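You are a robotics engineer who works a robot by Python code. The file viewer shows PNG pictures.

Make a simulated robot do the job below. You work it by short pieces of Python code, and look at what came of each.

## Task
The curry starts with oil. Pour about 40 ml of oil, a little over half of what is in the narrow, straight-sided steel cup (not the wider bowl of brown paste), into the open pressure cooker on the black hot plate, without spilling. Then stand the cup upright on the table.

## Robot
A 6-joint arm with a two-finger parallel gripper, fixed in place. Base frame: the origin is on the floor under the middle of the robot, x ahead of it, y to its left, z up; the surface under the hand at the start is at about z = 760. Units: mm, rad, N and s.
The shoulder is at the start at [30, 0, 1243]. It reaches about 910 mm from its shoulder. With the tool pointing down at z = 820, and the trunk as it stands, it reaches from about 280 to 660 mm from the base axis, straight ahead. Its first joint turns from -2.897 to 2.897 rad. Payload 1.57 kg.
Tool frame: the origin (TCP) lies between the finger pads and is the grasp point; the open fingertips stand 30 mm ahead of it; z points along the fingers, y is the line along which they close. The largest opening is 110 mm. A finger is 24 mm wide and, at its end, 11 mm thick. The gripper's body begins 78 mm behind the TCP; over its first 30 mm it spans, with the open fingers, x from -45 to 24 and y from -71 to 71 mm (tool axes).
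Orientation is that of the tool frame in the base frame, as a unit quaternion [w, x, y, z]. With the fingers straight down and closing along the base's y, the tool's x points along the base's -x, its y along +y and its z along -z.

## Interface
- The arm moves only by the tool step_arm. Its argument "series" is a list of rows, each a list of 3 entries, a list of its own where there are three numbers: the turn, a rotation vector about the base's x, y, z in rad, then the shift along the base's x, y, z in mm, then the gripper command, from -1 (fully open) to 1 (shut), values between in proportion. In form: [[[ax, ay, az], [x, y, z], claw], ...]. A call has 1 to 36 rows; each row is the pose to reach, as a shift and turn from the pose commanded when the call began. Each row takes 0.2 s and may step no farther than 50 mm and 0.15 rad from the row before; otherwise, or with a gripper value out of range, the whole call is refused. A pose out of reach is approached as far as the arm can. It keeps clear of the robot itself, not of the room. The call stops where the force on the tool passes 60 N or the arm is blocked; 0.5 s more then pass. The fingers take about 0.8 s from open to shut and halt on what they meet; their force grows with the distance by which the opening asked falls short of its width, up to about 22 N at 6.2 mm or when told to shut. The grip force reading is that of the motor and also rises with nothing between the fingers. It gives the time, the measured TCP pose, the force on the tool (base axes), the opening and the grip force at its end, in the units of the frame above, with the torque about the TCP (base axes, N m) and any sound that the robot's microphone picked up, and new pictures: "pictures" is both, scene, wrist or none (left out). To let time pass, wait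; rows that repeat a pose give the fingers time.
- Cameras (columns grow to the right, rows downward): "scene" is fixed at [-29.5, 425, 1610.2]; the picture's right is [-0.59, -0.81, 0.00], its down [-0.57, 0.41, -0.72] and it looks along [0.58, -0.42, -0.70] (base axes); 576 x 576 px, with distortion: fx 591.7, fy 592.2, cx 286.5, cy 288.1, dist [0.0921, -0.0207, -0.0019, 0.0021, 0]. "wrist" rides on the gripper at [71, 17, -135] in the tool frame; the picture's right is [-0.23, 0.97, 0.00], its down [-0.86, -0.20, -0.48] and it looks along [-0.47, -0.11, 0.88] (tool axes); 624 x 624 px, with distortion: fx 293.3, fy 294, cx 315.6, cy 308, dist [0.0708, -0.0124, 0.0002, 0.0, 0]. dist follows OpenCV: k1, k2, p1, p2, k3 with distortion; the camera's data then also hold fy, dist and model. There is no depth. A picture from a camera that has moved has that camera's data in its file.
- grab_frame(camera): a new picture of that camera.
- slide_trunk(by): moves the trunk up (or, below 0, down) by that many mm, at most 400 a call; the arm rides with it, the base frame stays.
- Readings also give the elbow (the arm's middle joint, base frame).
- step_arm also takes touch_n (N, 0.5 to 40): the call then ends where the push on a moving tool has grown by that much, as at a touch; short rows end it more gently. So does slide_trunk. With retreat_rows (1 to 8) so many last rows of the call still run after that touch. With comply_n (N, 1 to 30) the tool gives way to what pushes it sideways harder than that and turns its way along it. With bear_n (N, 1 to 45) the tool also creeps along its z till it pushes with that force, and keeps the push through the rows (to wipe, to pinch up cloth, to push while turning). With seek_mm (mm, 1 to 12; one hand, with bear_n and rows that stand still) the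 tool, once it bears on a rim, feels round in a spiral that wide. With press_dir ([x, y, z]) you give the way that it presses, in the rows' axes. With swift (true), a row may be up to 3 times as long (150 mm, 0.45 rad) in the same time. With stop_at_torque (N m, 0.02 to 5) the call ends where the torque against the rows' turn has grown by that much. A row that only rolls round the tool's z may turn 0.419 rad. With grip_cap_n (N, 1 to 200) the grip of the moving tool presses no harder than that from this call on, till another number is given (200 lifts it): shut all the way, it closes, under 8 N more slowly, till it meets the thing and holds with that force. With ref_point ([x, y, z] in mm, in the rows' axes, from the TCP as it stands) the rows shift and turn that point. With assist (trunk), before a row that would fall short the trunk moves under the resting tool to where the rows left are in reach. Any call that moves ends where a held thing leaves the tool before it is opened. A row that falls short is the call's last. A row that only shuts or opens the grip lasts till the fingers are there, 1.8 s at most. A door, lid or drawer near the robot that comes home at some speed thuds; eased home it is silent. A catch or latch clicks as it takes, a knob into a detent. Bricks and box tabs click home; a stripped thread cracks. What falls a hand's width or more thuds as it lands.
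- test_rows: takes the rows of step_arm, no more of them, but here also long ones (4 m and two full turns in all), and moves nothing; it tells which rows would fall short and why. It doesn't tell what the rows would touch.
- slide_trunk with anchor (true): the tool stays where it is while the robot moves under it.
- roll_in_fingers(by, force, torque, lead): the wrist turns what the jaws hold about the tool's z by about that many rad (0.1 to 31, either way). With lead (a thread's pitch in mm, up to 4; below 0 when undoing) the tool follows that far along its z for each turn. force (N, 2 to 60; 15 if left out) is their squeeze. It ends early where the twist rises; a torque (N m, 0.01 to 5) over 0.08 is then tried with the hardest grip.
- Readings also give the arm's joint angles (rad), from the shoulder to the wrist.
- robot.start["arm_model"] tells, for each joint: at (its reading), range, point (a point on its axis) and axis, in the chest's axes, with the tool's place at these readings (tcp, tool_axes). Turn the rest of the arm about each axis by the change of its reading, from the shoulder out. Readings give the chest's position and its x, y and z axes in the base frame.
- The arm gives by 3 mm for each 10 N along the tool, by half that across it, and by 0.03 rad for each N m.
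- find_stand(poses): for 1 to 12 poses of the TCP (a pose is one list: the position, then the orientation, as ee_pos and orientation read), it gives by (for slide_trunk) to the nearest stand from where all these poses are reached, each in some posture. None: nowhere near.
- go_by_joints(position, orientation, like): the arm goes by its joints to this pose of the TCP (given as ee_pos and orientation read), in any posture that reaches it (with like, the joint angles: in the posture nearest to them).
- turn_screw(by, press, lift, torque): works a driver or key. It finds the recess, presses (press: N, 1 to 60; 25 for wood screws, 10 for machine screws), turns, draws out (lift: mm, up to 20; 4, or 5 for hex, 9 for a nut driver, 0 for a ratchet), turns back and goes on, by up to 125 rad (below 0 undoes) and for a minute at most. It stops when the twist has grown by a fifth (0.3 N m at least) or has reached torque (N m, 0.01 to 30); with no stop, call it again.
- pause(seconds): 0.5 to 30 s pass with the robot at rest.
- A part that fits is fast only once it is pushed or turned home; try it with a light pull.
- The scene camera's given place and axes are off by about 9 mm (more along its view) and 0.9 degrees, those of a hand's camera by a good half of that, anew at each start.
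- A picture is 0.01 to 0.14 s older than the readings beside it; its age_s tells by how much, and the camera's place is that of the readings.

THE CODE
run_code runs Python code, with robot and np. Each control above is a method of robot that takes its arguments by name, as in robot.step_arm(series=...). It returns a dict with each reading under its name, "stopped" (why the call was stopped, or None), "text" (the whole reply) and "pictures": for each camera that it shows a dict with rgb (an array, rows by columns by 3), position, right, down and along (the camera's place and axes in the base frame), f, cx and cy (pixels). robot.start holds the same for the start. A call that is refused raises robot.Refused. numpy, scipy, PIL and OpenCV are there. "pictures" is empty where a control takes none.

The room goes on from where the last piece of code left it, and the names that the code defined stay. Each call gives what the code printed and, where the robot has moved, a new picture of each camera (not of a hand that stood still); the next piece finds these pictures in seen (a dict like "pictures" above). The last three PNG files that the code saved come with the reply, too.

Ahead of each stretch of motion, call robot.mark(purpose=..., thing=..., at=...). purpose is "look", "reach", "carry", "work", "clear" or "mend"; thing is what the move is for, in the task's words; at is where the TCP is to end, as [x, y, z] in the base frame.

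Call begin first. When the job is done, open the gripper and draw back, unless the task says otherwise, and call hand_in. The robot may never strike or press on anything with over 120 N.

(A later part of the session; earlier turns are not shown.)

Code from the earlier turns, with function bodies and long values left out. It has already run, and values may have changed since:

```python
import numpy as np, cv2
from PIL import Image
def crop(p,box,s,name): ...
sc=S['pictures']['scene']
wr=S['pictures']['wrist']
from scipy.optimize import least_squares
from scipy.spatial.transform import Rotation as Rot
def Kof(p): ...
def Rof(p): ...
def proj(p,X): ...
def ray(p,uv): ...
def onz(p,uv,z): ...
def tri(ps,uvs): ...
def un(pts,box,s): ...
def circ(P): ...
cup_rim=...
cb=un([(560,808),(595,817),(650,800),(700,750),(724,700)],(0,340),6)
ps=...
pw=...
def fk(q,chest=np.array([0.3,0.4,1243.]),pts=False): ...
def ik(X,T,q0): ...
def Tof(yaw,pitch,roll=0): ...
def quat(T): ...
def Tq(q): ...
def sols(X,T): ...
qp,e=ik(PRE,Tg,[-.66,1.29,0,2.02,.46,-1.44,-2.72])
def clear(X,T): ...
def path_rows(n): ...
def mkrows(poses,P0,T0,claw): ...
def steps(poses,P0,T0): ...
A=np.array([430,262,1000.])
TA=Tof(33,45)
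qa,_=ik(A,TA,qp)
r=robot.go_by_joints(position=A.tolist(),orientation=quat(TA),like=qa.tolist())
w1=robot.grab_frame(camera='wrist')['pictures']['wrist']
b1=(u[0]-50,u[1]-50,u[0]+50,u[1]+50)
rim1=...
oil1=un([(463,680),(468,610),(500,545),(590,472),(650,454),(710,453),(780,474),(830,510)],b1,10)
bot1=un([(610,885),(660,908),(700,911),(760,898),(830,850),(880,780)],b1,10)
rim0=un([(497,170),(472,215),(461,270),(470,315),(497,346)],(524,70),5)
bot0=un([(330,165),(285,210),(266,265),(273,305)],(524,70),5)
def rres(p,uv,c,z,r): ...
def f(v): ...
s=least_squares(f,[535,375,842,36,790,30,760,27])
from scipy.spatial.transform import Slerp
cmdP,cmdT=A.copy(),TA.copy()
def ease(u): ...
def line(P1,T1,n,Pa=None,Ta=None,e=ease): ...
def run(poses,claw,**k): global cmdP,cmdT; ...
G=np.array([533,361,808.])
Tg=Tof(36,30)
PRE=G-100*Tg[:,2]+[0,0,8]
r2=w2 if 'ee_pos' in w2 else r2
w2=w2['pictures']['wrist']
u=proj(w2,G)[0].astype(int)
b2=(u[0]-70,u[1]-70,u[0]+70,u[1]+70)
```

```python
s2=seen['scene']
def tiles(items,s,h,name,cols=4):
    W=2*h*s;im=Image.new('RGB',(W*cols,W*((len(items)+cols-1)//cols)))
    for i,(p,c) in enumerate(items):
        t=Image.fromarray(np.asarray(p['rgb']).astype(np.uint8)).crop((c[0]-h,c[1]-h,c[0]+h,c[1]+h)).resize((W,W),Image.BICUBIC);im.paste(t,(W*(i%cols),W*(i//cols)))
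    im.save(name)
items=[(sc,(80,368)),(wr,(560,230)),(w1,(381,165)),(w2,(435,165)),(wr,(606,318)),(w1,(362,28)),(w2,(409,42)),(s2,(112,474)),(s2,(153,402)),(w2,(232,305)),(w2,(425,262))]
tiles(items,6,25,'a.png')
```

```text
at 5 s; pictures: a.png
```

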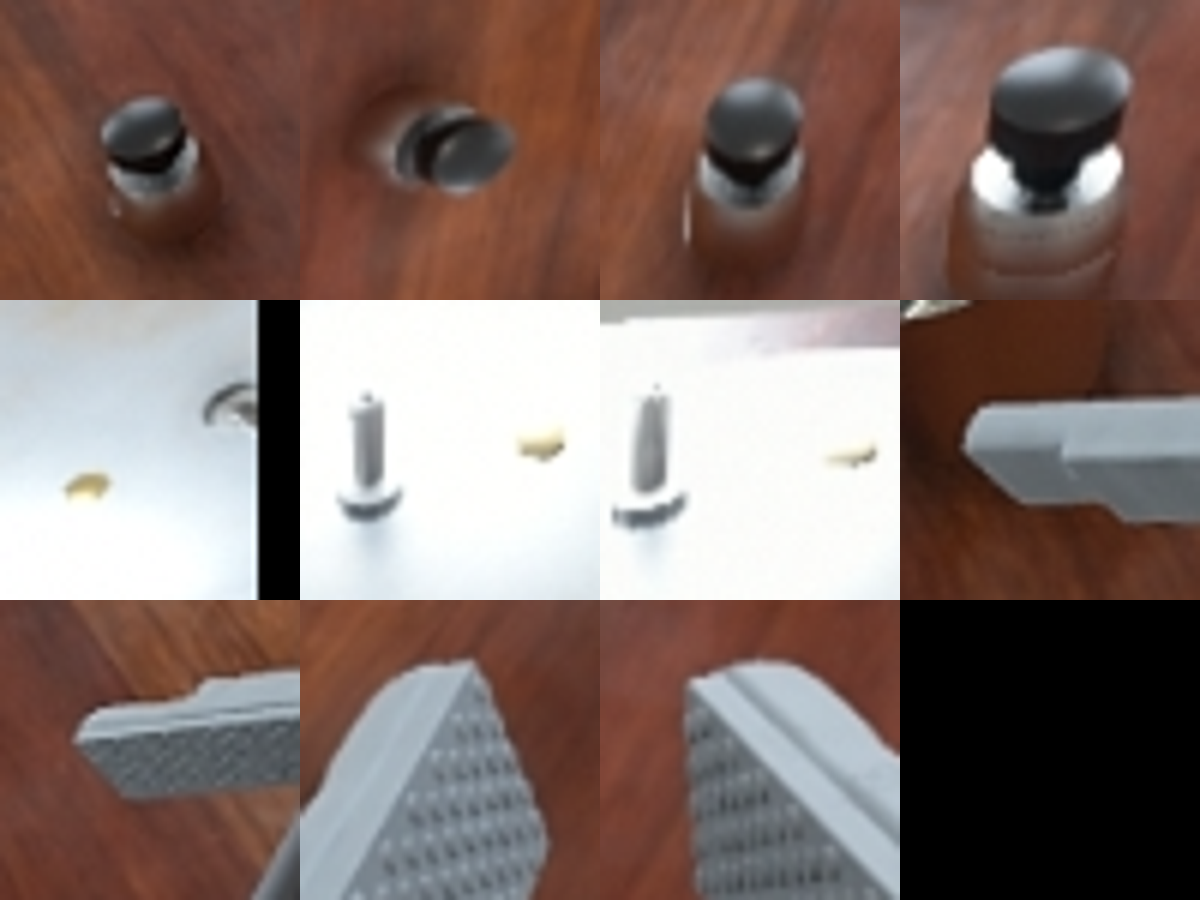

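```python
def tp(i,x,y): c=items[i][1];return un([(x-300*(i%4),y-300*(i//4))],(c[0]-25,c[1]-25),6)[0]
rim2=un([(166,390),(180,315),(230,228),(300,162),(400,112),(480,91),(560,85),(660,98),(750,140),(805,210),(820,290),(800,365),(750,445),(670,515),(570,565),(450,587),(340,577),(250,535),(190,470)],b2,7)
oil2=un([(385,562),(425,520),(520,467),(580,456),(640,458),(695,474)],b2,7)
bot2=un([(500,897),(550,911),(600,913),(660,902),(720,873),(770,825)],b2,7)
def corr(p,e):
    q=dict(p);R=Rof(p);q['position']=p['position']+e[:3]@R;R2=Rot.from_rotvec(e[3:]).as_matrix()@R
    q['right'],q['down'],q['along']=R2;return q
LM=[[('s',sc,tp(0,142,127)),('w',wr,tp(1,474,154)),('w',w1,tp(2,755,119)),('w',w2,tp(3,1061,88))],
    [('w',wr,tp(4,88,488)),('w',w1,tp(5,541,441)),('w',w2,tp(6,850,453))],
    [('s',sc,un([(738,207)],(190,160),4)[0]),('w',wr,un([(131,400)],(190,140),3)[0])],
    [('s',sc,un([(78,517)],(190,160),4)[0]),('w',wr,un([(882,232)],(190,140),3)[0])]]
P2=np.array([464.5,309.3,865.6]);T2=Tq([-0.152,0.825,0.267,0.475])
FT=[('w',w2,[12,-55,30],tp(9,473,660)),('w',w2,[-12,-55,30],tp(9,548,845)),('w',w2,[12,55,30],tp(10,688,681)),('s',s2,[12,55,30],tp(8,76,741))]
print([proj(p,P2+T2@np.array(x))[0]-u for _,p,x,u in FT])
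def pr(p,uv,c,z,r):
    X=onz(p,uv,z);d=X[:,:2]-c;n=d/np.linalg.norm(d,axis=1)[:,None];Y=np.c_[c+n*r,np.full(len(n),z)]
    a=proj(p,Y);t=proj(p,Y+np.c_[-n[:,1],n[:,0],0*n[:,0]]*.1)-a;t/=np.linalg.norm(t,axis=1)[:,None]
    return (uv-a)[:,0]*t[:,1]-(uv-a)[:,1]*t[:,0]
def F(v):
    E={'s':v[:6],'w':v[6:12]};C=lambda k,p:corr(p,E[k]);o=[v[:3]/7,v[3:6]/.011,v[6:9]/3.5,v[9:12]/.006]
    c=v[12:14];zr,rr,zo,ro,zb,rb=v[14:20];pc=v[20:22];pz,prr=v[22:24]
    for k,p,u in(('s',sc,cup_rim),('w',wr,rim0),('w',w1,rim1),('w',w2,rim2)): o.append(pr(C(k,p),u,c,zr,rr)/.7)
    for p,u in((w1,oil1),(w2,oil2)): o.append(pr(C('w',p),u,c,zo,ro)/.7)
    for k,p,u in(('s',sc,cb),('w',wr,bot0),('w',w1,bot1),('w',w2,bot2)): o.append(pr(C(k,p),u,c,zb,rb)/1)
    o+= [pr(C('s',sc),ps,pc,pz,prr)/1.2,pr(C('w',wr),pw,pc,pz,prr)/1.2]
    for i,L in enumerate(LM):
        for k,p,u in L: o.append((proj(C(k,p),v[24+3*i:27+3*i])[0]-u)/.6)
    for k,p,x,u in FT: o.append((proj(C(k,p),P2+T2@np.array(x))[0]-u)/1.5)
    return np.concatenate(o)
v0=np.r_[np.zeros(12),535,360,835,36,785,30,755,27,600,-132,955,108,np.concatenate([tri([l[1] for l in L],[l[2] for l in L])[0] for L in LM])]
sb=least_squares(F,v0,x_scale='jac');V=sb.x;sd=np.sqrt(np.diag(np.linalg.inv(sb.jac.T@sb.jac)))
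np.set_printoptions(suppress=True,linewidth=150)
print(V[:12].round(3));print(V[12:24].round(1),sd[12:24].round(1));print(V[24:].round(1));print(sb.fun.round(1))
```

```text
[array([-11.69667064,  -5.44090465]), array([-10.29524685,  -3.31497068]), array([-9.88321771, -6.24773758]), array([ 8.9875285 , -3.03331308])]
[ 0.462 -4.334 12.073  0.005 -0.015 -0.011 -6.73  -1.811 -2.462 -0.003 -0.001 -0.006]
[ 530.1  359.5  845.5   35.2  790.4   29.3  765.2   27.6  595.9 -138.1  954.3  109.8] [0.7 0.7 0.9 0.2 1.4 0.8 2.5 1.2 1.1 0.8 2.5 0.6]
[ 698.   319.1  797.2  922.4  410.1  796.5  591.2 -247.3  929.4  591.   111.8  939.8]
[ 0.1 -0.6  1.7  0.5 -1.4 -1.  -1.9 -0.5 -0.7 -0.6 -0.1 -1.  -0.5  0.2  0.4  0.3 -0.6 -0.6 -0.5 -0.3  0.6  0.2 -0.7 -0.4 -0.6 -0.2 -0.3 -0.7 -0.
  0.5  0.  -0.4 -0.   0.  -0.1  0.1  0.2 -0.3  0.1  0.5  0.4  0.6 -0.1 -0.7 -0.4  0.  -0.2 -0.6 -0.2  0.6  0.8  0.2 -0.5 -0.3 -0.1  0.1 -0.1 -0.6
 -0.3  0.   0.7  0.4 -0.  -0.5 -0.2 -0.   0.7  1.   0.1 -0.4 -0.6 -0.5 -0.3 -0.1  0.3  0.5  0.1  0.2 -0.1  0.   0.2  0.4  0.4 -0.6 -0.3  0.7  0.
  0.8 -0.4 -0.1  0.4  0.1 -0.6 -0.6 -0.5  0.1  0.1  0.2  0.2  0.2 -0.  -0.2 -0.2 -0.2 -0.2 -0.2 -0.2 -0.2 -0.1 -0.2 -0.1  0.3  0.1  0.2  0.  -0.2
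 -0.2 -0.  -0.2 -0.1 -0.8 -0.4 -0.   0.4  0.5  0.3 -0.8  0.4  0.2  0.3  0.1 -0.1 -0.   0.4  0.9  0.4  0.4  0.4  0.7 -0.5  0.1  0.4  0.  -0.5 -0.1
 -0.5  0.   0.1 -0.2 -0.1 -0.  -0.1 -0.  -0.5 -0.3 -0.3 -0.4  0.1 -0.5  0.6  0.5 -0.  -1.2 -0.9  0.3]
at 5 s; pictures: none, as the robot has not moved
```

```python
ES,EW=V[:6].copy(),V[6:12].copy()
G=np.array([529.6,359.8,804.])
robot.mark(purpose="reach",thing="narrow steel cup of oil",at=G.tolist())
r3=run(line(G,Tg,8),-1)
w3=robot.grab_frame(camera='wrist')['pictures']['wrist']
u=proj(corr(w3,EW),G+[0,0,20])[0].astype(int);b3=(u[0]-110,u[1]-110,u[0]+110,u[1]+110);print(b3);crop(w3,b3,5,'a.png')
```

```text
clock: 6.8
ee_pos: [529.7, 360.4, 804.3]
orientation: [-0.152, 0.825, 0.266, 0.476]
wrist_force: [0.7, 0.3, -0.2]
ft_torque: [0.01, -0.02, 0.0]
grip_width: 110.0
grip_force: 0.2
joint angles: [-0.625, 1.478, 0.0, 1.585, 0.309, -1.133, -2.836]
elbow: [308.8, 203.4, 1238.1]
joints allow a turn about the tool's z of: [5.76, -0.175]
trunk travel left (down, up): [-236.0, 354.0]
chest position: [0.3, 0.4, 1243.0]
chest axes: [[1.0, 0.0, 0.0], [0.0, 1.0, 0.0], [0.0, 0.0, 1.0]]
(np.int64(211), np.int64(182), np.int64(431), np.int64(402))
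at 7 s; pictures: scene, wrist, a.png
```

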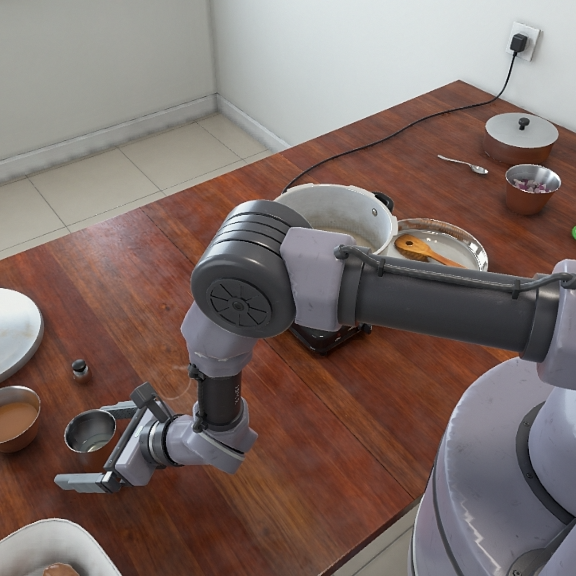

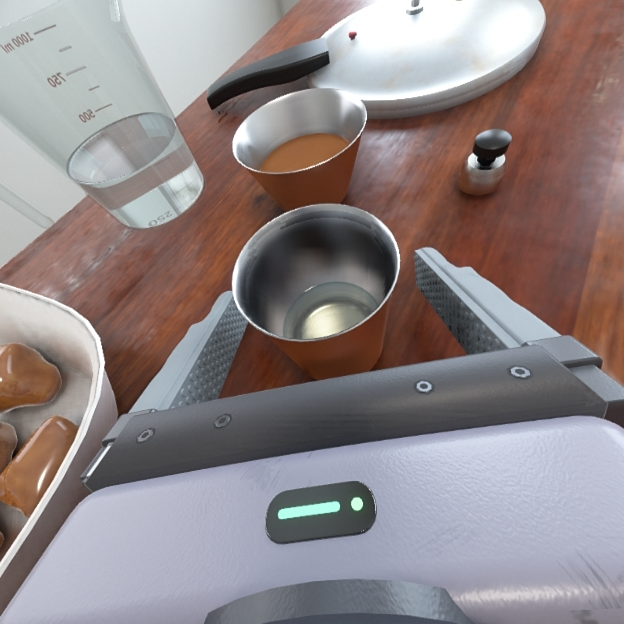

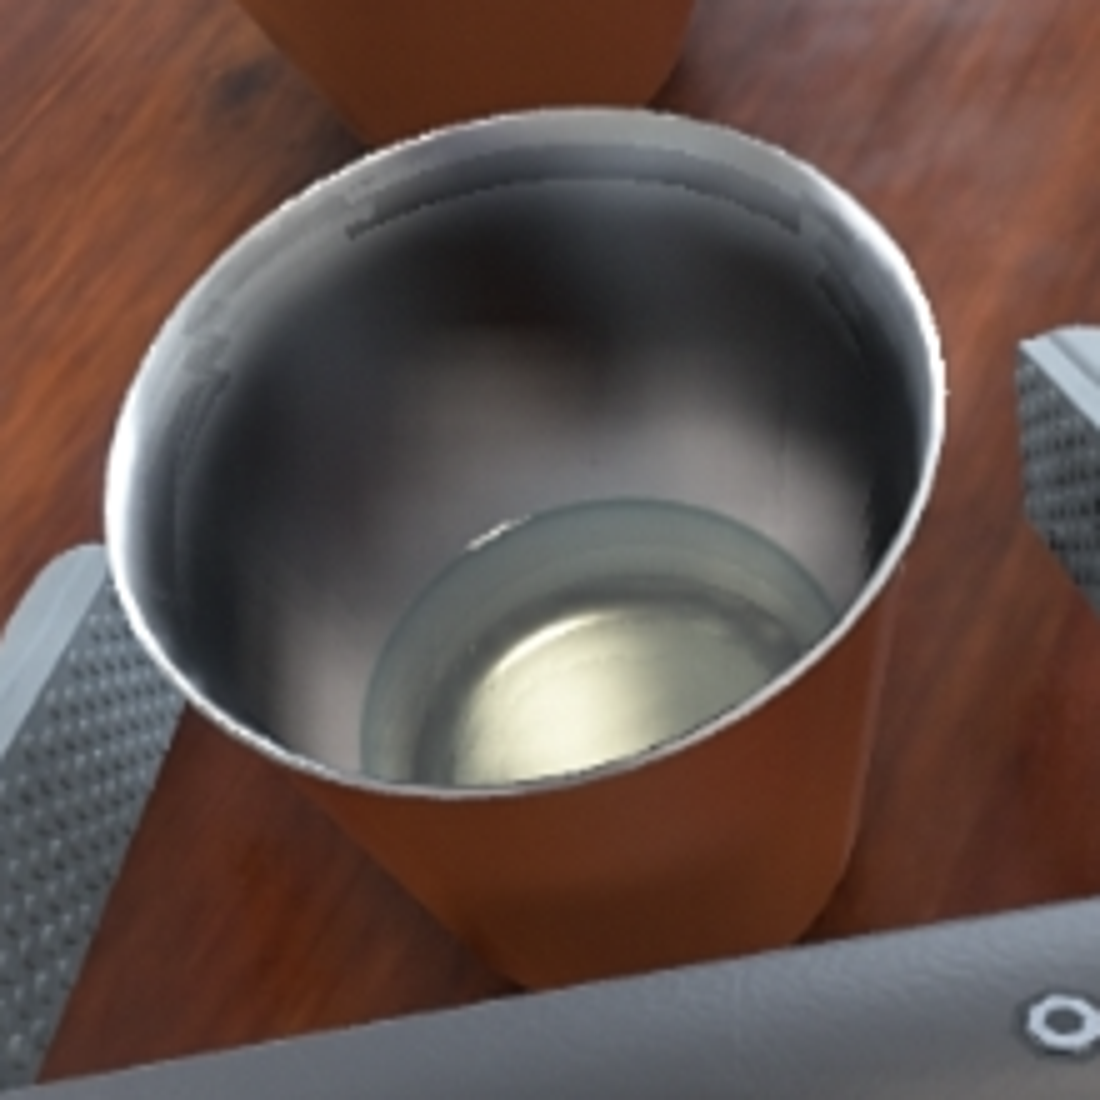

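```python
rim3=un([(110,510),(124,415),(175,320),(250,238),(350,168),(450,127),(560,110),(660,114),(760,144),(850,203),(915,290),(939,400),(920,510),(865,605),(780,685),(680,745),(570,782),(450,794),(340,779),(240,733),(165,665),(122,590)],b3,5)
oil3=un([(362,760),(365,705),(388,640),(440,574),(545,512),(600,499),(650,498),(720,515),(780,552),(830,603)],b3,5)
flo3=un([(452,770),(460,715),(495,660),(545,624),(600,610),(670,610),(730,630)],b3,5)
def F2(v):
    p=corr(w3,v[6:12]);return np.r_[F(v),pr(p,rim3,v[12:14],v[14],v[15])/.9,pr(p,oil3,v[12:14],v[16],v[17])/.7]
sb=least_squares(F2,V,x_scale='jac');V=sb.x;sd=np.sqrt(np.diag(np.linalg.inv(sb.jac.T@sb.jac)))
print(V[:12].round(3));print(V[12:24].round(1),sd[12:24].round(1));print(sb.fun[-32:].round(1))
ES,EW=V[:6].copy(),V[6:12].copy();cc=V[12:14].copy()
def sil(p,uv):
    p=corr(p,EW);d=ray(p,uv);o=p['position'];t=((cc-o[:2])@d[:,:2].T)/(d[:,:2]**2).sum(1);X=o+d*t[:,None]
    return np.c_[X[:,2],np.linalg.norm(X[:,:2]-cc,axis=1)].round(1)
print(sil(w3,un([(890,620),(878,720),(860,820),(850,870),(310,790),(380,865),(460,940)],b3,5)).tolist())
print(sil(w2,un([(812,400),(810,500),(808,620),(805,740),(275,585),(320,670),(370,760),(415,835)],b2,7)).tolist())
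for z in(756,760,764,768): print(z,(np.linalg.norm(onz(corr(w3,EW),flo3,z)[:,:2]-cc,axis=1)).round(1),(np.linalg.norm(onz(corr(w2,EW),bot2,z)[:,:2]-cc,axis=1)).round(1))
```

```text
[ 0.245 -4.469  8.203  0.005 -0.016 -0.011 -6.209 -1.56  -4.743 -0.002  0.002 -0.005]
[ 530.3  360.2  844.9   35.5  790.1   29.1  764.4   28.2  595.8 -138.8  955.4  110.2] [0.6 0.5 0.8 0.2 1.  0.4 2.5 1.2 1.1 0.8 2.5 0.6]
[ 0.3  0.1  0.6  0.5 -0.3 -0.7 -0.3 -0.2  0.4  1.   1.1  0.9  0.1 -0.1  0.3  0.2  0.1  0.1 -0.   0.5  0.6  0.  -0.6 -0.4 -0.2  0.1 -0.1 -0.5 -0.5
  0.2  1.2  0.5]
[[810.8, 31.8], [787.9, 30.8], [757.3, 28.6], [738.1, 27.1], [815.8, 32.4], [793.5, 31.4], [761.7, 29.1]]
[[825.6, 34.0], [808.4, 32.6], [784.6, 30.7], [756.5, 28.4], [820.9, 31.8], [803.4, 31.3], [782.0, 30.4], [761.2, 29.1]]
756 [28.8 32.  34.4 35.3 34.5 33.3 31.6] [24.9 23.9 23.5 23.6 24.3 25.6]
760 [27.1 30.  32.  32.7 31.9 30.9 29.6] [26.3 25.9 25.7 25.9 26.4 27. ]
764 [25.6 28.  29.6 30.2 29.4 28.6 27.6] [27.8 27.8 28.  28.2 28.5 28.5]
768 [24.2 26.  27.3 27.6 26.9 26.3 25.7] [29.5 29.9 30.2 30.5 30.6 30.2]
at 7 s; pictures: none, as the robot has not moved
```

```python
r4=run([(cmdP,cmdT)]*4,[-0.35,-0.1,1,1])
w4=robot.grab_frame(camera='wrist')['pictures']['wrist'];crop(w4,b3,5,'a.png')
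```

```text
clock: 8.3
ee_pos: [530.1, 359.4, 804.0]
orientation: [-0.153, 0.825, 0.266, 0.475]
wrist_force: [0.4, -0.7, 0.7]
mean force: [-0.07, 0.13, 0.03]
ft_torque: [-0.01, -0.01, 0.02]
grip_width: 65.4
grip_force: 21.3
joint angles: [-0.625, 1.477, 0.0, 1.588, 0.307, -1.134, -2.834]
elbow: [308.8, 203.4, 1238.1]
joints allow a turn about the tool's z of: [5.76, -0.175]
trunk travel left (down, up): [-236.0, 354.0]
chest position: [0.3, 0.4, 1243.0]
chest axes: [[1.0, 0.0, 0.0], [0.0, 1.0, 0.0], [0.0, 0.0, 1.0]]
at 8 s; pictures: scene, wrist, a.png
```

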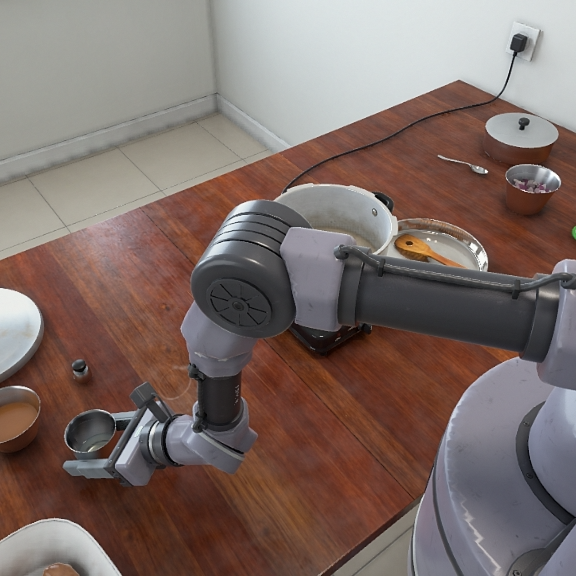

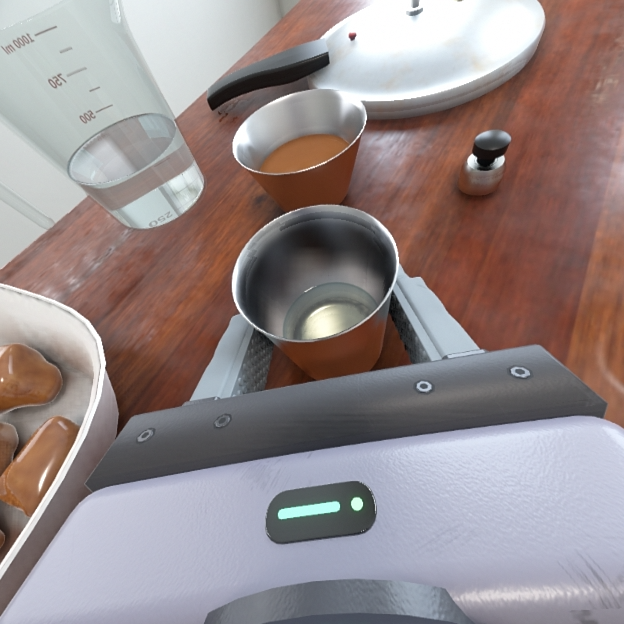

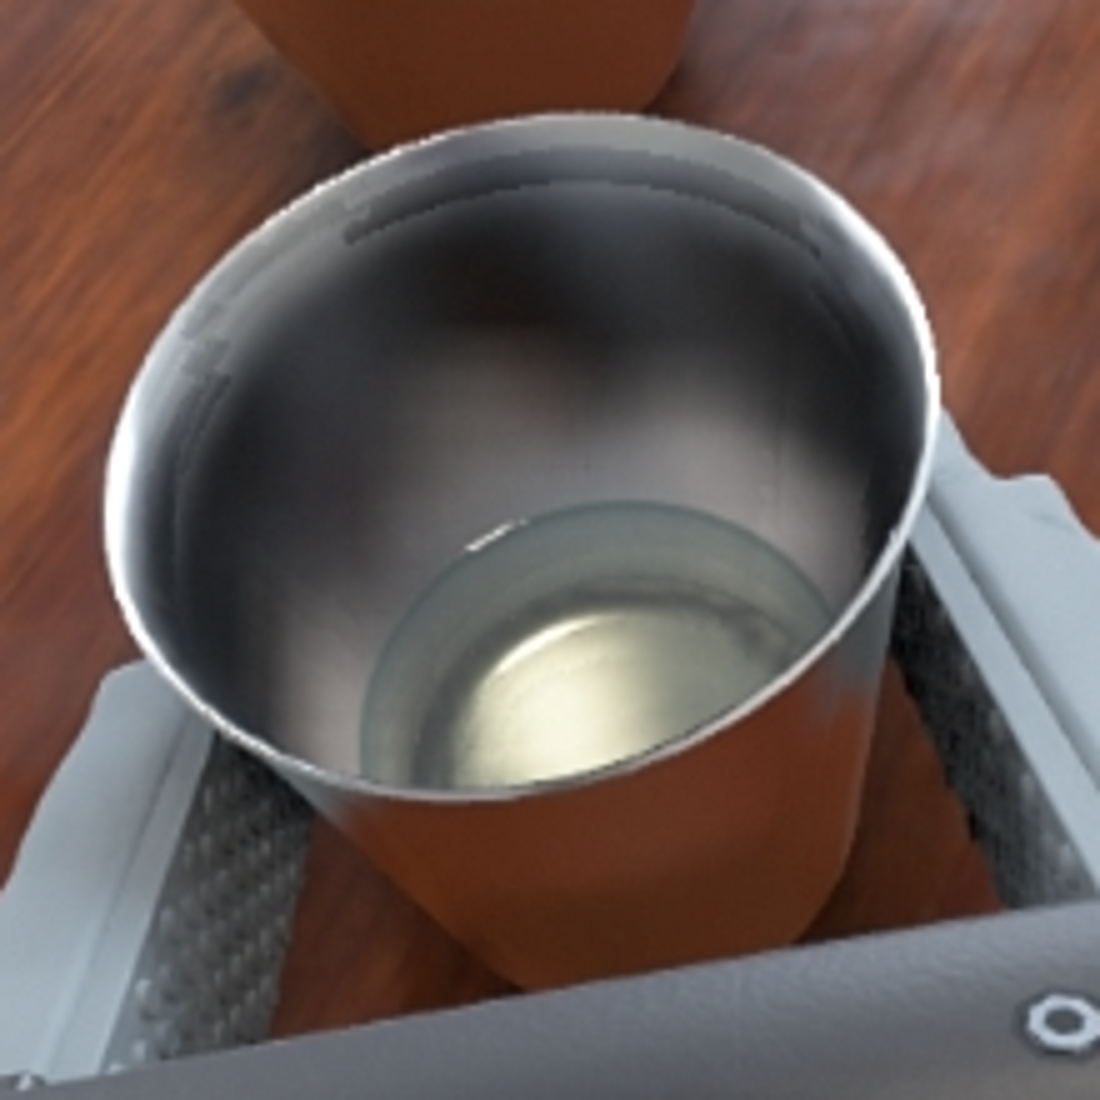

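```python
P4=np.array(r4['ee_pos']);T4=Tq(r4['orientation'])
ax_t=T4.T@[0,0,1.];rimc_t=T4.T@(np.r_[cc,844.9]-P4)
H=82.
def rin(h): return np.interp(h,[0,2,4,27,55,78,82],[25,27.2,28,29.7,31.9,33.7,34.8])
hs=np.arange(.125,H,.25)
def vol_plane(th,c):
    # volume with h*cos - x*sin < c  (x toward the lip)
    r=rin(hs)
    if th<1e-6: return (np.pi*r**2*np.clip((c-hs)/.25+.5,0,1)).sum()*.25/1000
    x=np.clip((hs*np.cos(th)-c)/np.sin(th)/r,-1,1);return (r*r*(np.arccos(x)-x*np.sqrt(1-x*x))).sum()*.25/1000
def cap(deg,head=0): th=np.radians(deg);return vol_plane(th,H*np.cos(th)-rin(H)*np.sin(th)+head)
def tilt(T): return np.degrees(np.arccos((T@ax_t)[2]))
def roll_for(deg): return np.degrees(np.arccos((np.cos(np.radians(deg))-.25)/.75))
print('V0',vol_plane(0,27.1))
for d in range(54,82,2): print(d,round(roll_for(d),1),[round(cap(d,h),1) for h in(0,1,2)])
def lip_off(T):
    a=T@ax_t;d=np.array([0,0,-1.])+a*a[2];d/=np.linalg.norm(d);return T@rimc_t+35.5*d
LIP=np.array([592,-124,990.]);YAW=-9
def pour_pose(deg): T=Tof(YAW,30,roll_for(deg));return LIP-lip_off(T),T
for d in(30,45,55,65,75): print(d,pour_pose(d)[0].round(),tilt(pour_pose(d)[1]).round(1))
hp=np.array([[x,y,z] for x in(-12,12) for y in(-49,49) for z in(30,0,-40)]+[[x,y,z] for x in(-45,24) for y in(-71,0,71) for z in(-78,-108)]+[[95,40,-115]]+[T4.T@(np.r_[cc+30*np.array([np.cos(a),np.sin(a)]),760]-P4) for a in np.linspace(0,6.28,12)])
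Pe,Te=pour_pose(54)
def bez(Cs,s):
    Cs=[np.array(c,float) for c in Cs]
    while len(Cs)>1: Cs=[a+(b-a)*s for a,b in zip(Cs[:-1],Cs[1:])]
    return Cs[0]
N=28;carry=[]
for k in range(1,N+1):
    u=k/N;s=ease(u);X=bez([G,G+[0,0,230],[565,200,1095],[585,0,1070],Pe],s)
    yw=36+(YAW-36)*(G[1]-X[1])/(G[1]-Pe[1]);ro=roll_for(54)*ease(np.clip((u-.55)/.45,0,1))
    carry.append((X,Tof(yw,30,ro)))
print(steps(carry,cmdP,cmdT))
for p in carry[1::2]: print(p[0].round(),tilt(p[1]).round(),clear(*p).round())
print(robot.test_rows(series=mkrows(carry,cmdP,cmdT,1))['text'])
```

```text
V0 69.50479197773232
54 63.2 [np.float64(95.9), np.float64(100.9), np.float64(105.9)]
56 65.7 [np.float64(86.9), np.float64(91.9), np.float64(96.9)]
58 68.1 [np.float64(78.0), np.float64(82.9), np.float64(87.8)]
60 70.5 [np.float64(69.4), np.float64(74.1), np.float64(78.9)]
62 73.0 [np.float64(61.0), np.float64(65.6), np.float64(70.3)]
64 75.5 [np.float64(53.1), np.float64(57.5), np.float64(62.0)]
66 77.9 [np.float64(45.5), np.float64(49.7), np.float64(54.1)]
68 80.4 [np.float64(38.3), np.float64(42.3), np.float64(46.5)]
70 83.0 [np.float64(31.6), np.float64(35.4), np.float64(39.3)]
72 85.5 [np.float64(25.3), np.float64(28.9), np.float64(32.6)]
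74 88.0 [np.float64(19.6), np.float64(22.8), np.float64(26.3)]
76 90.6 [np.float64(14.3), np.float64(17.3), np.float64(20.5)]
78 93.2 [np.float64(9.6), np.float64(12.3), np.float64(15.2)]
80 95.8 [np.float64(5.6), np.float64(7.9), np.float64(10.5)]
30 [607. -76. 972.] 30.0
45 [612. -74. 986.] 45.0
55 [615. -76. 995.] 55.0
65 [ 618.  -79. 1005.] 65.0
75 [ 620.  -84. 1013.] 75.0
(np.float64(32.18864783581751), 0.1497997491985643)
[530. 360. 817.] 0.0 162.0
[530. 357. 852.] 0.0 149.0
[532. 347. 899.] 0.0 138.0
[536. 326. 949.] 0.0 124.0
[543. 290. 994.] 0.0 108.0
[ 552.  242. 1028.] 0.0 86.0
[ 562.  183. 1049.] 0.0 54.0
[ 573.  120. 1057.] 0.0 53.0
[ 583.   60. 1053.] 6.0 47.0
[ 593.    9. 1041.] 17.0 31.0
[ 602.  -30. 1026.] 29.0 14.0
[ 609.  -57. 1010.] 41.0 9.0
[613. -71. 999.] 50.0 5.0
[615. -75. 994.] 54.0 5.0
every row is in reach
at 8 s; pictures: scene, wrist
```

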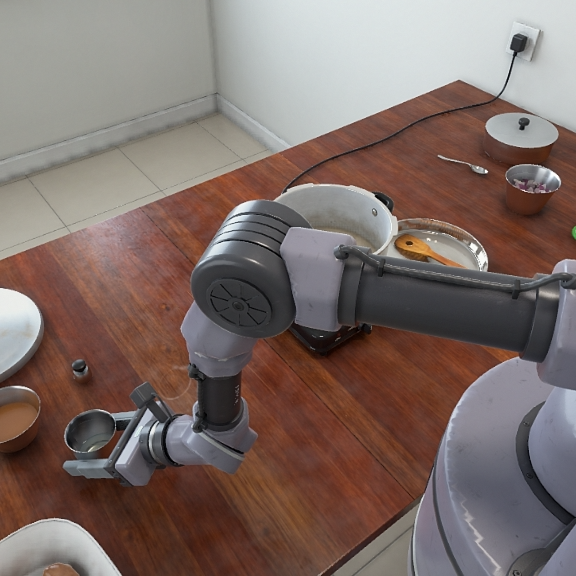

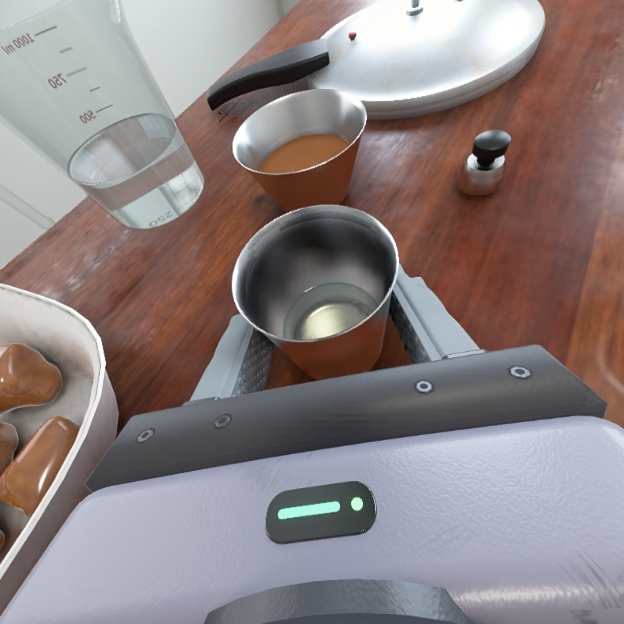

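```python
obs=np.array([[596+dx,y,957] for y in range(-30,120,5) for dx in(-15,5,25)]+[[596+R_*np.cos(a),-139+R_*np.sin(a),957] for a in np.linspace(0,6.28,120) for R_ in(110,122)])
def pour_pose(deg):
    T=Tof(YAW,30,roll_for(deg));L=np.array([592,-136,np.interp(deg,[54,72],[1017,1003])]);return L-lip_off(T),T
Pe,Te=pour_pose(53)
N=30;carry=[]
for k in range(1,N+1):
    u=k/N;s=ease(u);X=bez([G,G+[0,0,220],[565,200,1095],[590,-20,1085],Pe],s)
    yw=36+(YAW-36)*(G[1]-X[1])/(G[1]-Pe[1]);ro=roll_for(53)*ease(np.clip((u-.57)/.43,0,1))
    carry.append((X,Tof(yw,30,ro)))
st=steps(carry,cmdP,cmdT);cl=[clear(*p).round() for p in carry];print(st,np.array(cl),[clear(*pour_pose(d)).round() for d in(60,66,72,76)])
if min(cl)>22 and st[1]<.15:
    robot.mark(purpose="carry",thing="cup of oil to the open pressure cooker",at=Pe.round(1).tolist())
    r5=run(carry,1)
    w5=robot.grab_frame(camera='wrist')['pictures']['wrist'];crop(w5,b3,5,'a.png')
```

```text
(np.float64(31.762915763930224), 0.14142643071702432) [176. 172. 167. 161. 155. 150. 147. 139. 127. 117. 111. 108.  95.  77.  62.  59.  63.  64.  63.  59.  54.  48.  43.  41.  38.  37.  35.  33.  31.
  30.] [np.float64(34.0), np.float64(36.0), np.float64(37.0), np.float64(40.0)]
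clock: 14.7
ee_pos: [615.8, -86.0, 1021.3]
orientation: [-0.222, 0.707, -0.5, 0.448]
wrist_force: [-0.5, -0.2, -0.9]
ft_torque: [-0.02, -0.01, 0.03]
grip_width: 65.4
grip_force: 21.8
joint angles: [0.143, 0.843, 0.0, 2.094, 0.278, -0.983, -1.806]
elbow: [305.2, -41.4, 1442.2]
joints allow a turn about the tool's z of: [4.712, -1.222]
trunk travel left (down, up): [-236.0, 354.0]
chest position: [0.4, 0.4, 1243.0]
chest axes: [[1.0, 0.0, -0.0001], [0.0, 1.0, 0.0], [0.0001, 0.0, 1.0]]
at 15 s; pictures: scene, wrist, a.png
```

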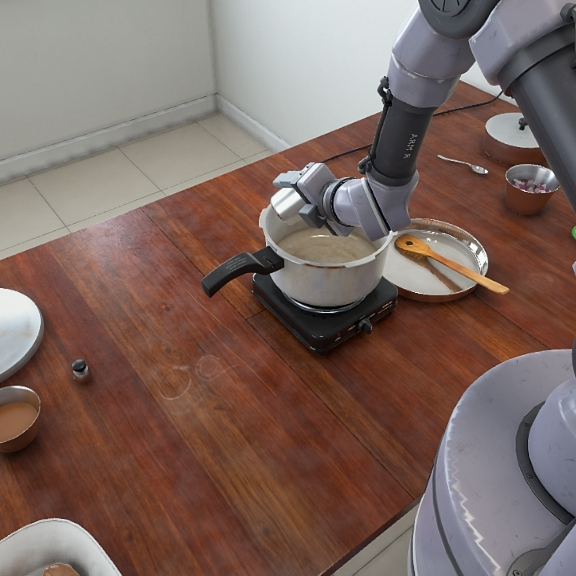

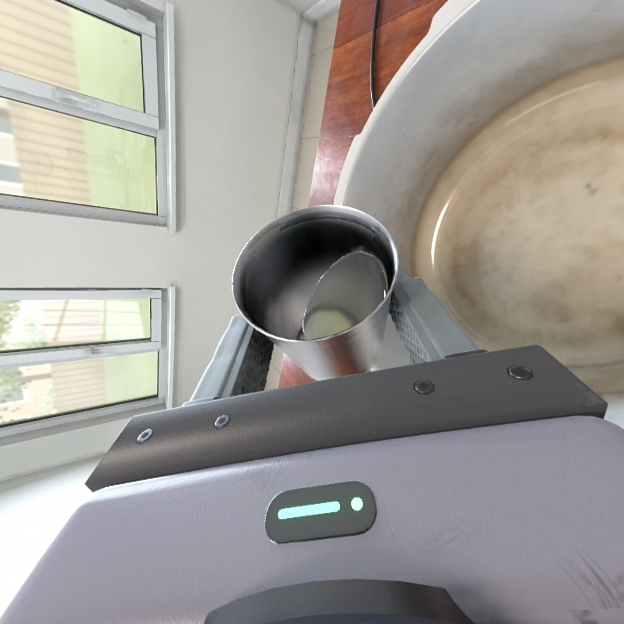

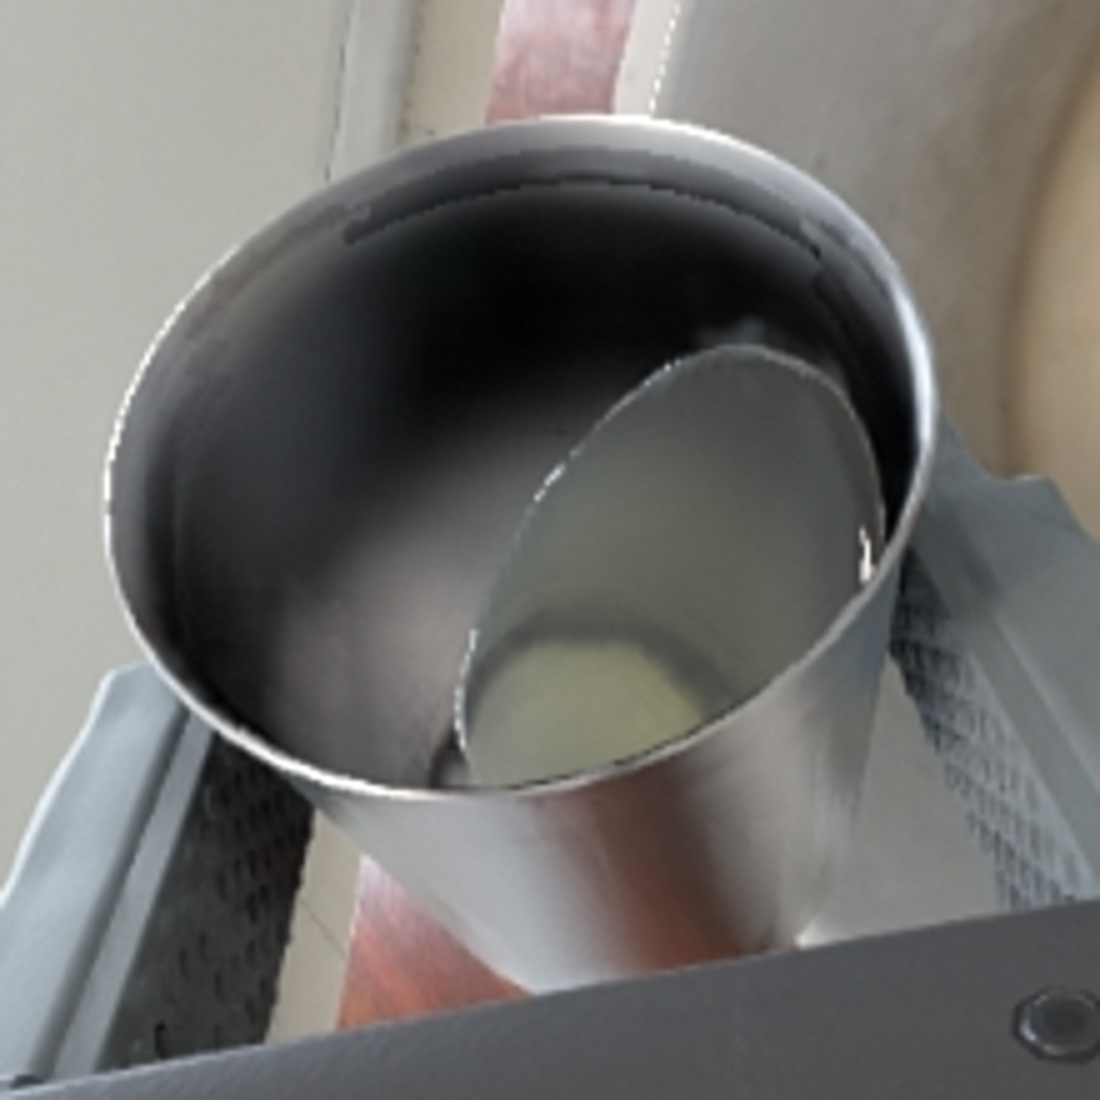

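```python
def meas(p,r,uv):
    p=corr(p,EW);T=Tq(r['orientation']);P=np.array(r['ee_pos']);a=T@ax_t;B=P+T@rimc_t-a*H;th=np.arccos(a[2]);out=[]
    for d in ray(p,uv):
        t=np.arange(60,300,.05);X=p['position']+t[:,None]*d-B;h=X@a;rr=np.linalg.norm(X-h[:,None]*a,axis=1)
        i=np.where((rr<rin(h))&(h>0)&(h<H+1))[0]
        if len(i): i=i[-1];out.append((h[i],X[i,2]-(H*np.cos(th)-rin(H)*np.sin(th)),vol_plane(th,X[i,2])))
    print('tilt',np.degrees(th).round(1));print(np.array(out).T.round(1))
meas(w5,r5,un([(463,740),(460,700),(472,635),(505,560),(548,485),(600,420),(660,371),(720,346),(780,352),(830,385),(865,440),(883,520)],b3,5))
meas(w3,r3,oil3)
print(np.array(r5['ee_pos'])+lip_off(Tq(r5['orientation'])))
X=onz(corr(w5,EW),[(342,203),(358,152),(385,103),(420,58),(480,2)],955);print(np.linalg.norm(X[:,:2]-[596,-139],axis=1))
```

```text
tilt 52.6
[[  0.    1.7   9.2  19.3  30.5  41.2  50.6  57.7  62.4  65.4  68.7]
 [-10.1 -10.7 -10.4 -10.8 -10.7 -10.5 -10.2  -9.8  -9.5  -8.4  -5. ]
 [ 57.5  55.2  56.2  54.6  55.   55.9  56.9  58.4  59.7  64.3  78.8]]
tilt 0.1
[[ 23.1  23.9  24.6  25.   25.8  26.3  26.5  26.4  25.9  27.1]
 [-58.9 -58.  -57.4 -56.9 -56.1 -55.6 -55.3 -55.4 -55.9 -54.7]
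 [ 58.3  60.6  62.3  63.7  65.8  67.3  68.   67.8  66.5  69.9]]
[ 593.13232873 -134.82498944 1018.19238733]
[111.77077599 111.75077992 110.00284917 108.43393136 107.38326412]
at 15 s; pictures: none, as the robot has not moved
```

```python
def enh(p,box,s,name,g=.7):
    a=np.asarray(p['rgb'])[box[1]:box[3],box[0]:box[2]].astype(float);a=(np.clip(a/200,0,1)**g*255).astype(np.uint8)
    Image.fromarray(a).resize((a.shape[1]*s,a.shape[0]*s),Image.BICUBIC).save(name)
b5=(275,230,405,350)
enh(w4,b5,9,'a.png');enh(w5,b5,9,'b.png')
```

```text
at 15 s; pictures: a.png, b.png
```

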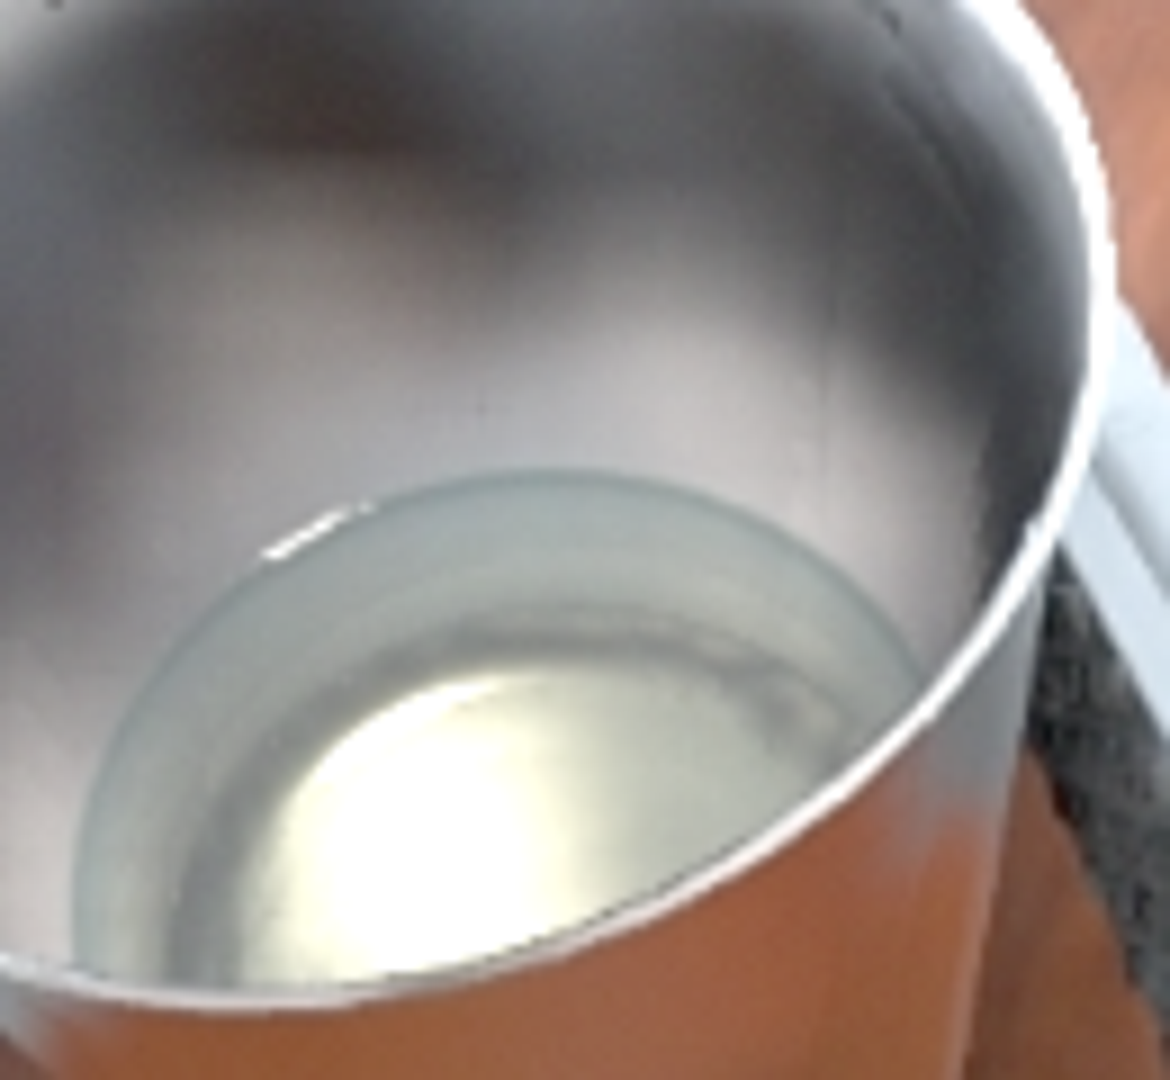

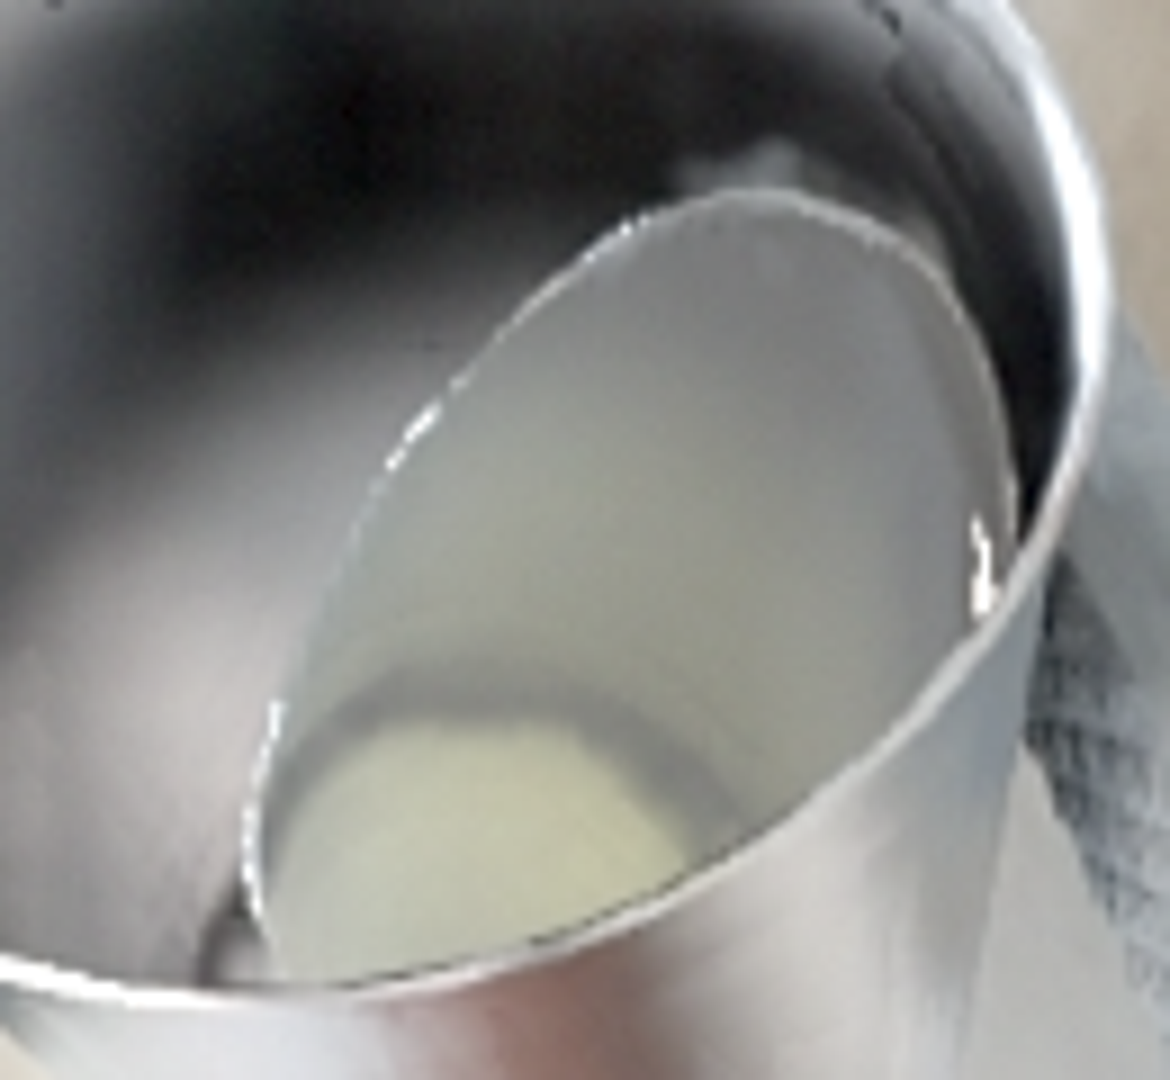

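```python
o4=un([(75,940),(76,850),(95,750),(135,665),(195,595),(255,548),(390,490),(470,471),(560,467),(660,479),(760,517),(840,577),(910,660)],b5,9)
o5=un([(245,840),(254,780),(272,705),(310,615),(352,528),(388,460),(455,378),(520,305),(585,252),(650,210),(720,189),(790,190),(860,214),(920,255),(970,325),(1003,410),(1017,500)],b5,9)
rim5=un([(108,510),(122,415),(175,320),(250,240),(350,172),(450,131),(560,116),(660,120),(760,150),(850,210),(910,292),(934,400),(915,510),(860,605),(778,685),(680,747),(570,784),(450,796),(340,781),(240,737),(165,672),(120,590)],b3,5)
sl5=un([(893,620),(879,720),(860,820),(310,795),(380,868),(460,943)],b3,5)
T5=Tq(r5['orientation']);P5=np.array(r5['ee_pos'])
# cup frame = base axes at the grasp, origin at the rim's centre
def rays_c(uv,e,v):
    p=corr(w4,e);Rc=Rot.from_rotvec([v[3],v[4],0]).as_matrix()
    return (p['position']-np.r_[cc,844.9]-v[:3])@Rc,ray(p,uv)@Rc,Rc
def cone_hit(o,d,r0,k):
    a=d[:,0]**2+d[:,1]**2-(k*d[:,2])**2;q=r0+k*o[2];b=2*(o[0]*d[:,0]+o[1]*d[:,1]-q*k*d[:,2]);c=o[0]**2+o[1]**2-q*q
    t=(-b+np.sqrt(np.maximum(b*b-4*a*c,0)))/(2*a);return o+t[:,None]*d
def plane_res(uv,n,c,e,v):
    o,d,Rc=rays_c(uv,e,v);n=n@Rc;X=o+d*((c-o@n)/(d@n))[:,None];rr=np.linalg.norm(X[:,:2],axis=1)
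    N=np.c_[X[:,:2]/rr[:,None],-v[6]*np.ones(len(X))];g=N-n[None]*((N*d).sum(1)/(d@n))[:,None]
    return (rr-v[5]-v[6]*X[:,2])/np.linalg.norm(g,axis=1)
n5=T4@T5.T@[0,0,1.]
def vol(n,c,v,Hh):
    z=np.arange(-Hh+.1,0,.2);z=np.linspace(-Hh,0,401);z=(z[1:]+z[:-1])/2;dz=Hh/400;r=v[5]+v[6]*z-np.where(z+Hh<4,4-np.sqrt(np.maximum(16-(4-z-Hh)**2,0)),0)
    s_=max(np.hypot(n[0],n[1]),.01);x=np.clip((z*n[2]-c)/s_/r,-1,1);return (r*r*(np.arccos(x)-x*np.sqrt(1-x*x))).sum()*dz/1000
def Fc(v):
    e=EW;o,d,Rc=rays_c(rim5,e,v);X=o+d*(-o[2]/d[:,2])[:,None];R=[(np.linalg.norm(X[:,:2],axis=1)-35.5)/.25]
    R+=[plane_res(o4,np.array([0,0,1.]),v[7],e,v)/.2,plane_res(o5,n5,v[8],e,v)/.2]
    o,d,Rc=rays_c(sl5,e,v);t=np.arange(80,260,.1);X=o+t[:,None,None]*d[None];g=np.linalg.norm(X[...,:2],axis=2)-v[5]-v[6]*X[...,2]-v[9]
    R+=[g.min(0)/.3,v[:3]/1.5,v[3:5]/.012];return np.concatenate(R)
sc_=least_squares(Fc,[0,0,0,0,0,33.5,.075,-55,-38,.8],x_scale='jac');vc=sc_.x;print(vc.round(3),np.sqrt(np.diag(np.linalg.inv(sc_.jac.T@sc_.jac))).round(3));print(sc_.fun.round(1))
o,d,Rc=rays_c(un([(200,970),(208,920),(240,880)],b5,9),EW,vc);print('corner',cone_hit(o,d,vc[5],vc[6])[:,2])
for Hh in(78,80,82,84,86,88): print(Hh,vol(np.array([0,0,1.])@Rc,vc[7],vc,Hh).round(1),vol(n5@Rc,vc[8],vc,Hh).round(1))
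print(np.degrees(np.arccos((n5@Rc)[2])))
```

```text
[ -1.737  -0.198  -1.102   0.022  -0.009  33.083   0.06  -56.083 -36.473   1.909] [0.126 0.128 0.195 0.003 0.003 0.189 0.003 0.41  0.261 0.191]
[ 0.8  1.  -1.2 -2.  -1.1  0.6 -0.5  0.5  0.6  0.6  0.7  0.2  0.2 -0.5 -1.2 -0.6 -0.6 -0.5 -0.   0.2  0.9  1.2 -2.1 -2.1  0.7  3.   3.1  2.6 -0.4
 -0.6 -1.4 -1.  -1.2 -2.3 -1.6 -1.2  0.5  2.   0.6  0.5  1.7 -0.6 -0.1 -0.3  0.7 -0.2 -1.8 -2.3 -0.5  1.   2.6  3.3  0.4  1.8  1.7 -1.7 -0.6 -1.6
 -1.2 -0.1 -0.7  1.8 -0.7]
corner [-84.65178502 -83.41455453 -85.6015856 ]
78 57.5 53.8
80 62.5 57.8
82 67.5 61.9
84 72.5 66.1
86 77.4 70.5
88 82.3 74.9
53.0217522861201
at 15 s; pictures: none, as the robot has not moved
```

```python
def cap2(deg,head=0,rl=34.3,Hh=85):
    th=np.radians(deg);return vol(np.array([np.sin(th),0,np.cos(th)]),-rl*np.sin(th)+head,vc,Hh)
for d in(60,62,66,68,69,70,71,72,73,74,75): print(d,[cap2(d,h).round(1) for h in(0,1,2)])
robot.mark(purpose="work",thing="pour about 40 ml of oil into the pressure cooker",at=pour_pose(72)[0].round(1).tolist())
degs=[55,58,60.5,62.5,64,65.5,67,68.2,69.2,70]+[70]*6
r6=run([pour_pose(d) for d in degs],1,pictures='wrist')
w6=r6['pictures']['wrist'];b6=(275,205,425,350);enh(w6,b6,8,'a.png')
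```

```text
60 [np.float64(77.1), np.float64(82.0), np.float64(86.9)]
62 [np.float64(68.2), np.float64(72.9), np.float64(77.7)]
66 [np.float64(51.4), np.float64(55.7), np.float64(60.3)]
68 [np.float64(43.6), np.float64(47.7), np.float64(52.1)]
69 [np.float64(39.9), np.float64(43.9), np.float64(48.1)]
70 [np.float64(36.2), np.float64(40.2), np.float64(44.3)]
71 [np.float64(32.7), np.float64(36.5), np.float64(40.6)]
72 [np.float64(29.4), np.float64(33.0), np.float64(36.9)]
73 [np.float64(26.1), np.float64(29.6), np.float64(33.4)]
74 [np.float64(23.0), np.float64(26.4), np.float64(30.0)]
75 [np.float64(20.0), np.float64(23.2), np.float64(26.8)]
clock: 18.5
ee_pos: [618.8, -93.1, 1024.5]
orientation: [0.301, -0.603, 0.621, -0.4]
wrist_force: [-1.0, -0.2, -1.7]
mean force: [0.0, 0.0, -0.95]
ft_torque: [-0.04, -0.01, -0.01]
grip_width: 65.4
grip_force: 22.0
joint angles: [0.159, 0.84, 0.0, 2.08, 0.25, -0.965, -1.438]
elbow: [305.0, -45.4, 1444.4]
joints allow a turn about the tool's z of: [4.363, -1.571]
trunk travel left (down, up): [-236.0, 354.0]
chest position: [0.4, 0.4, 1243.0]
chest axes: [[1.0, 0.0, -0.0001], [0.0, 1.0, 0.0], [0.0001, 0.0, 1.0]]
at 19 s; pictures: scene, wrist, a.png
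```

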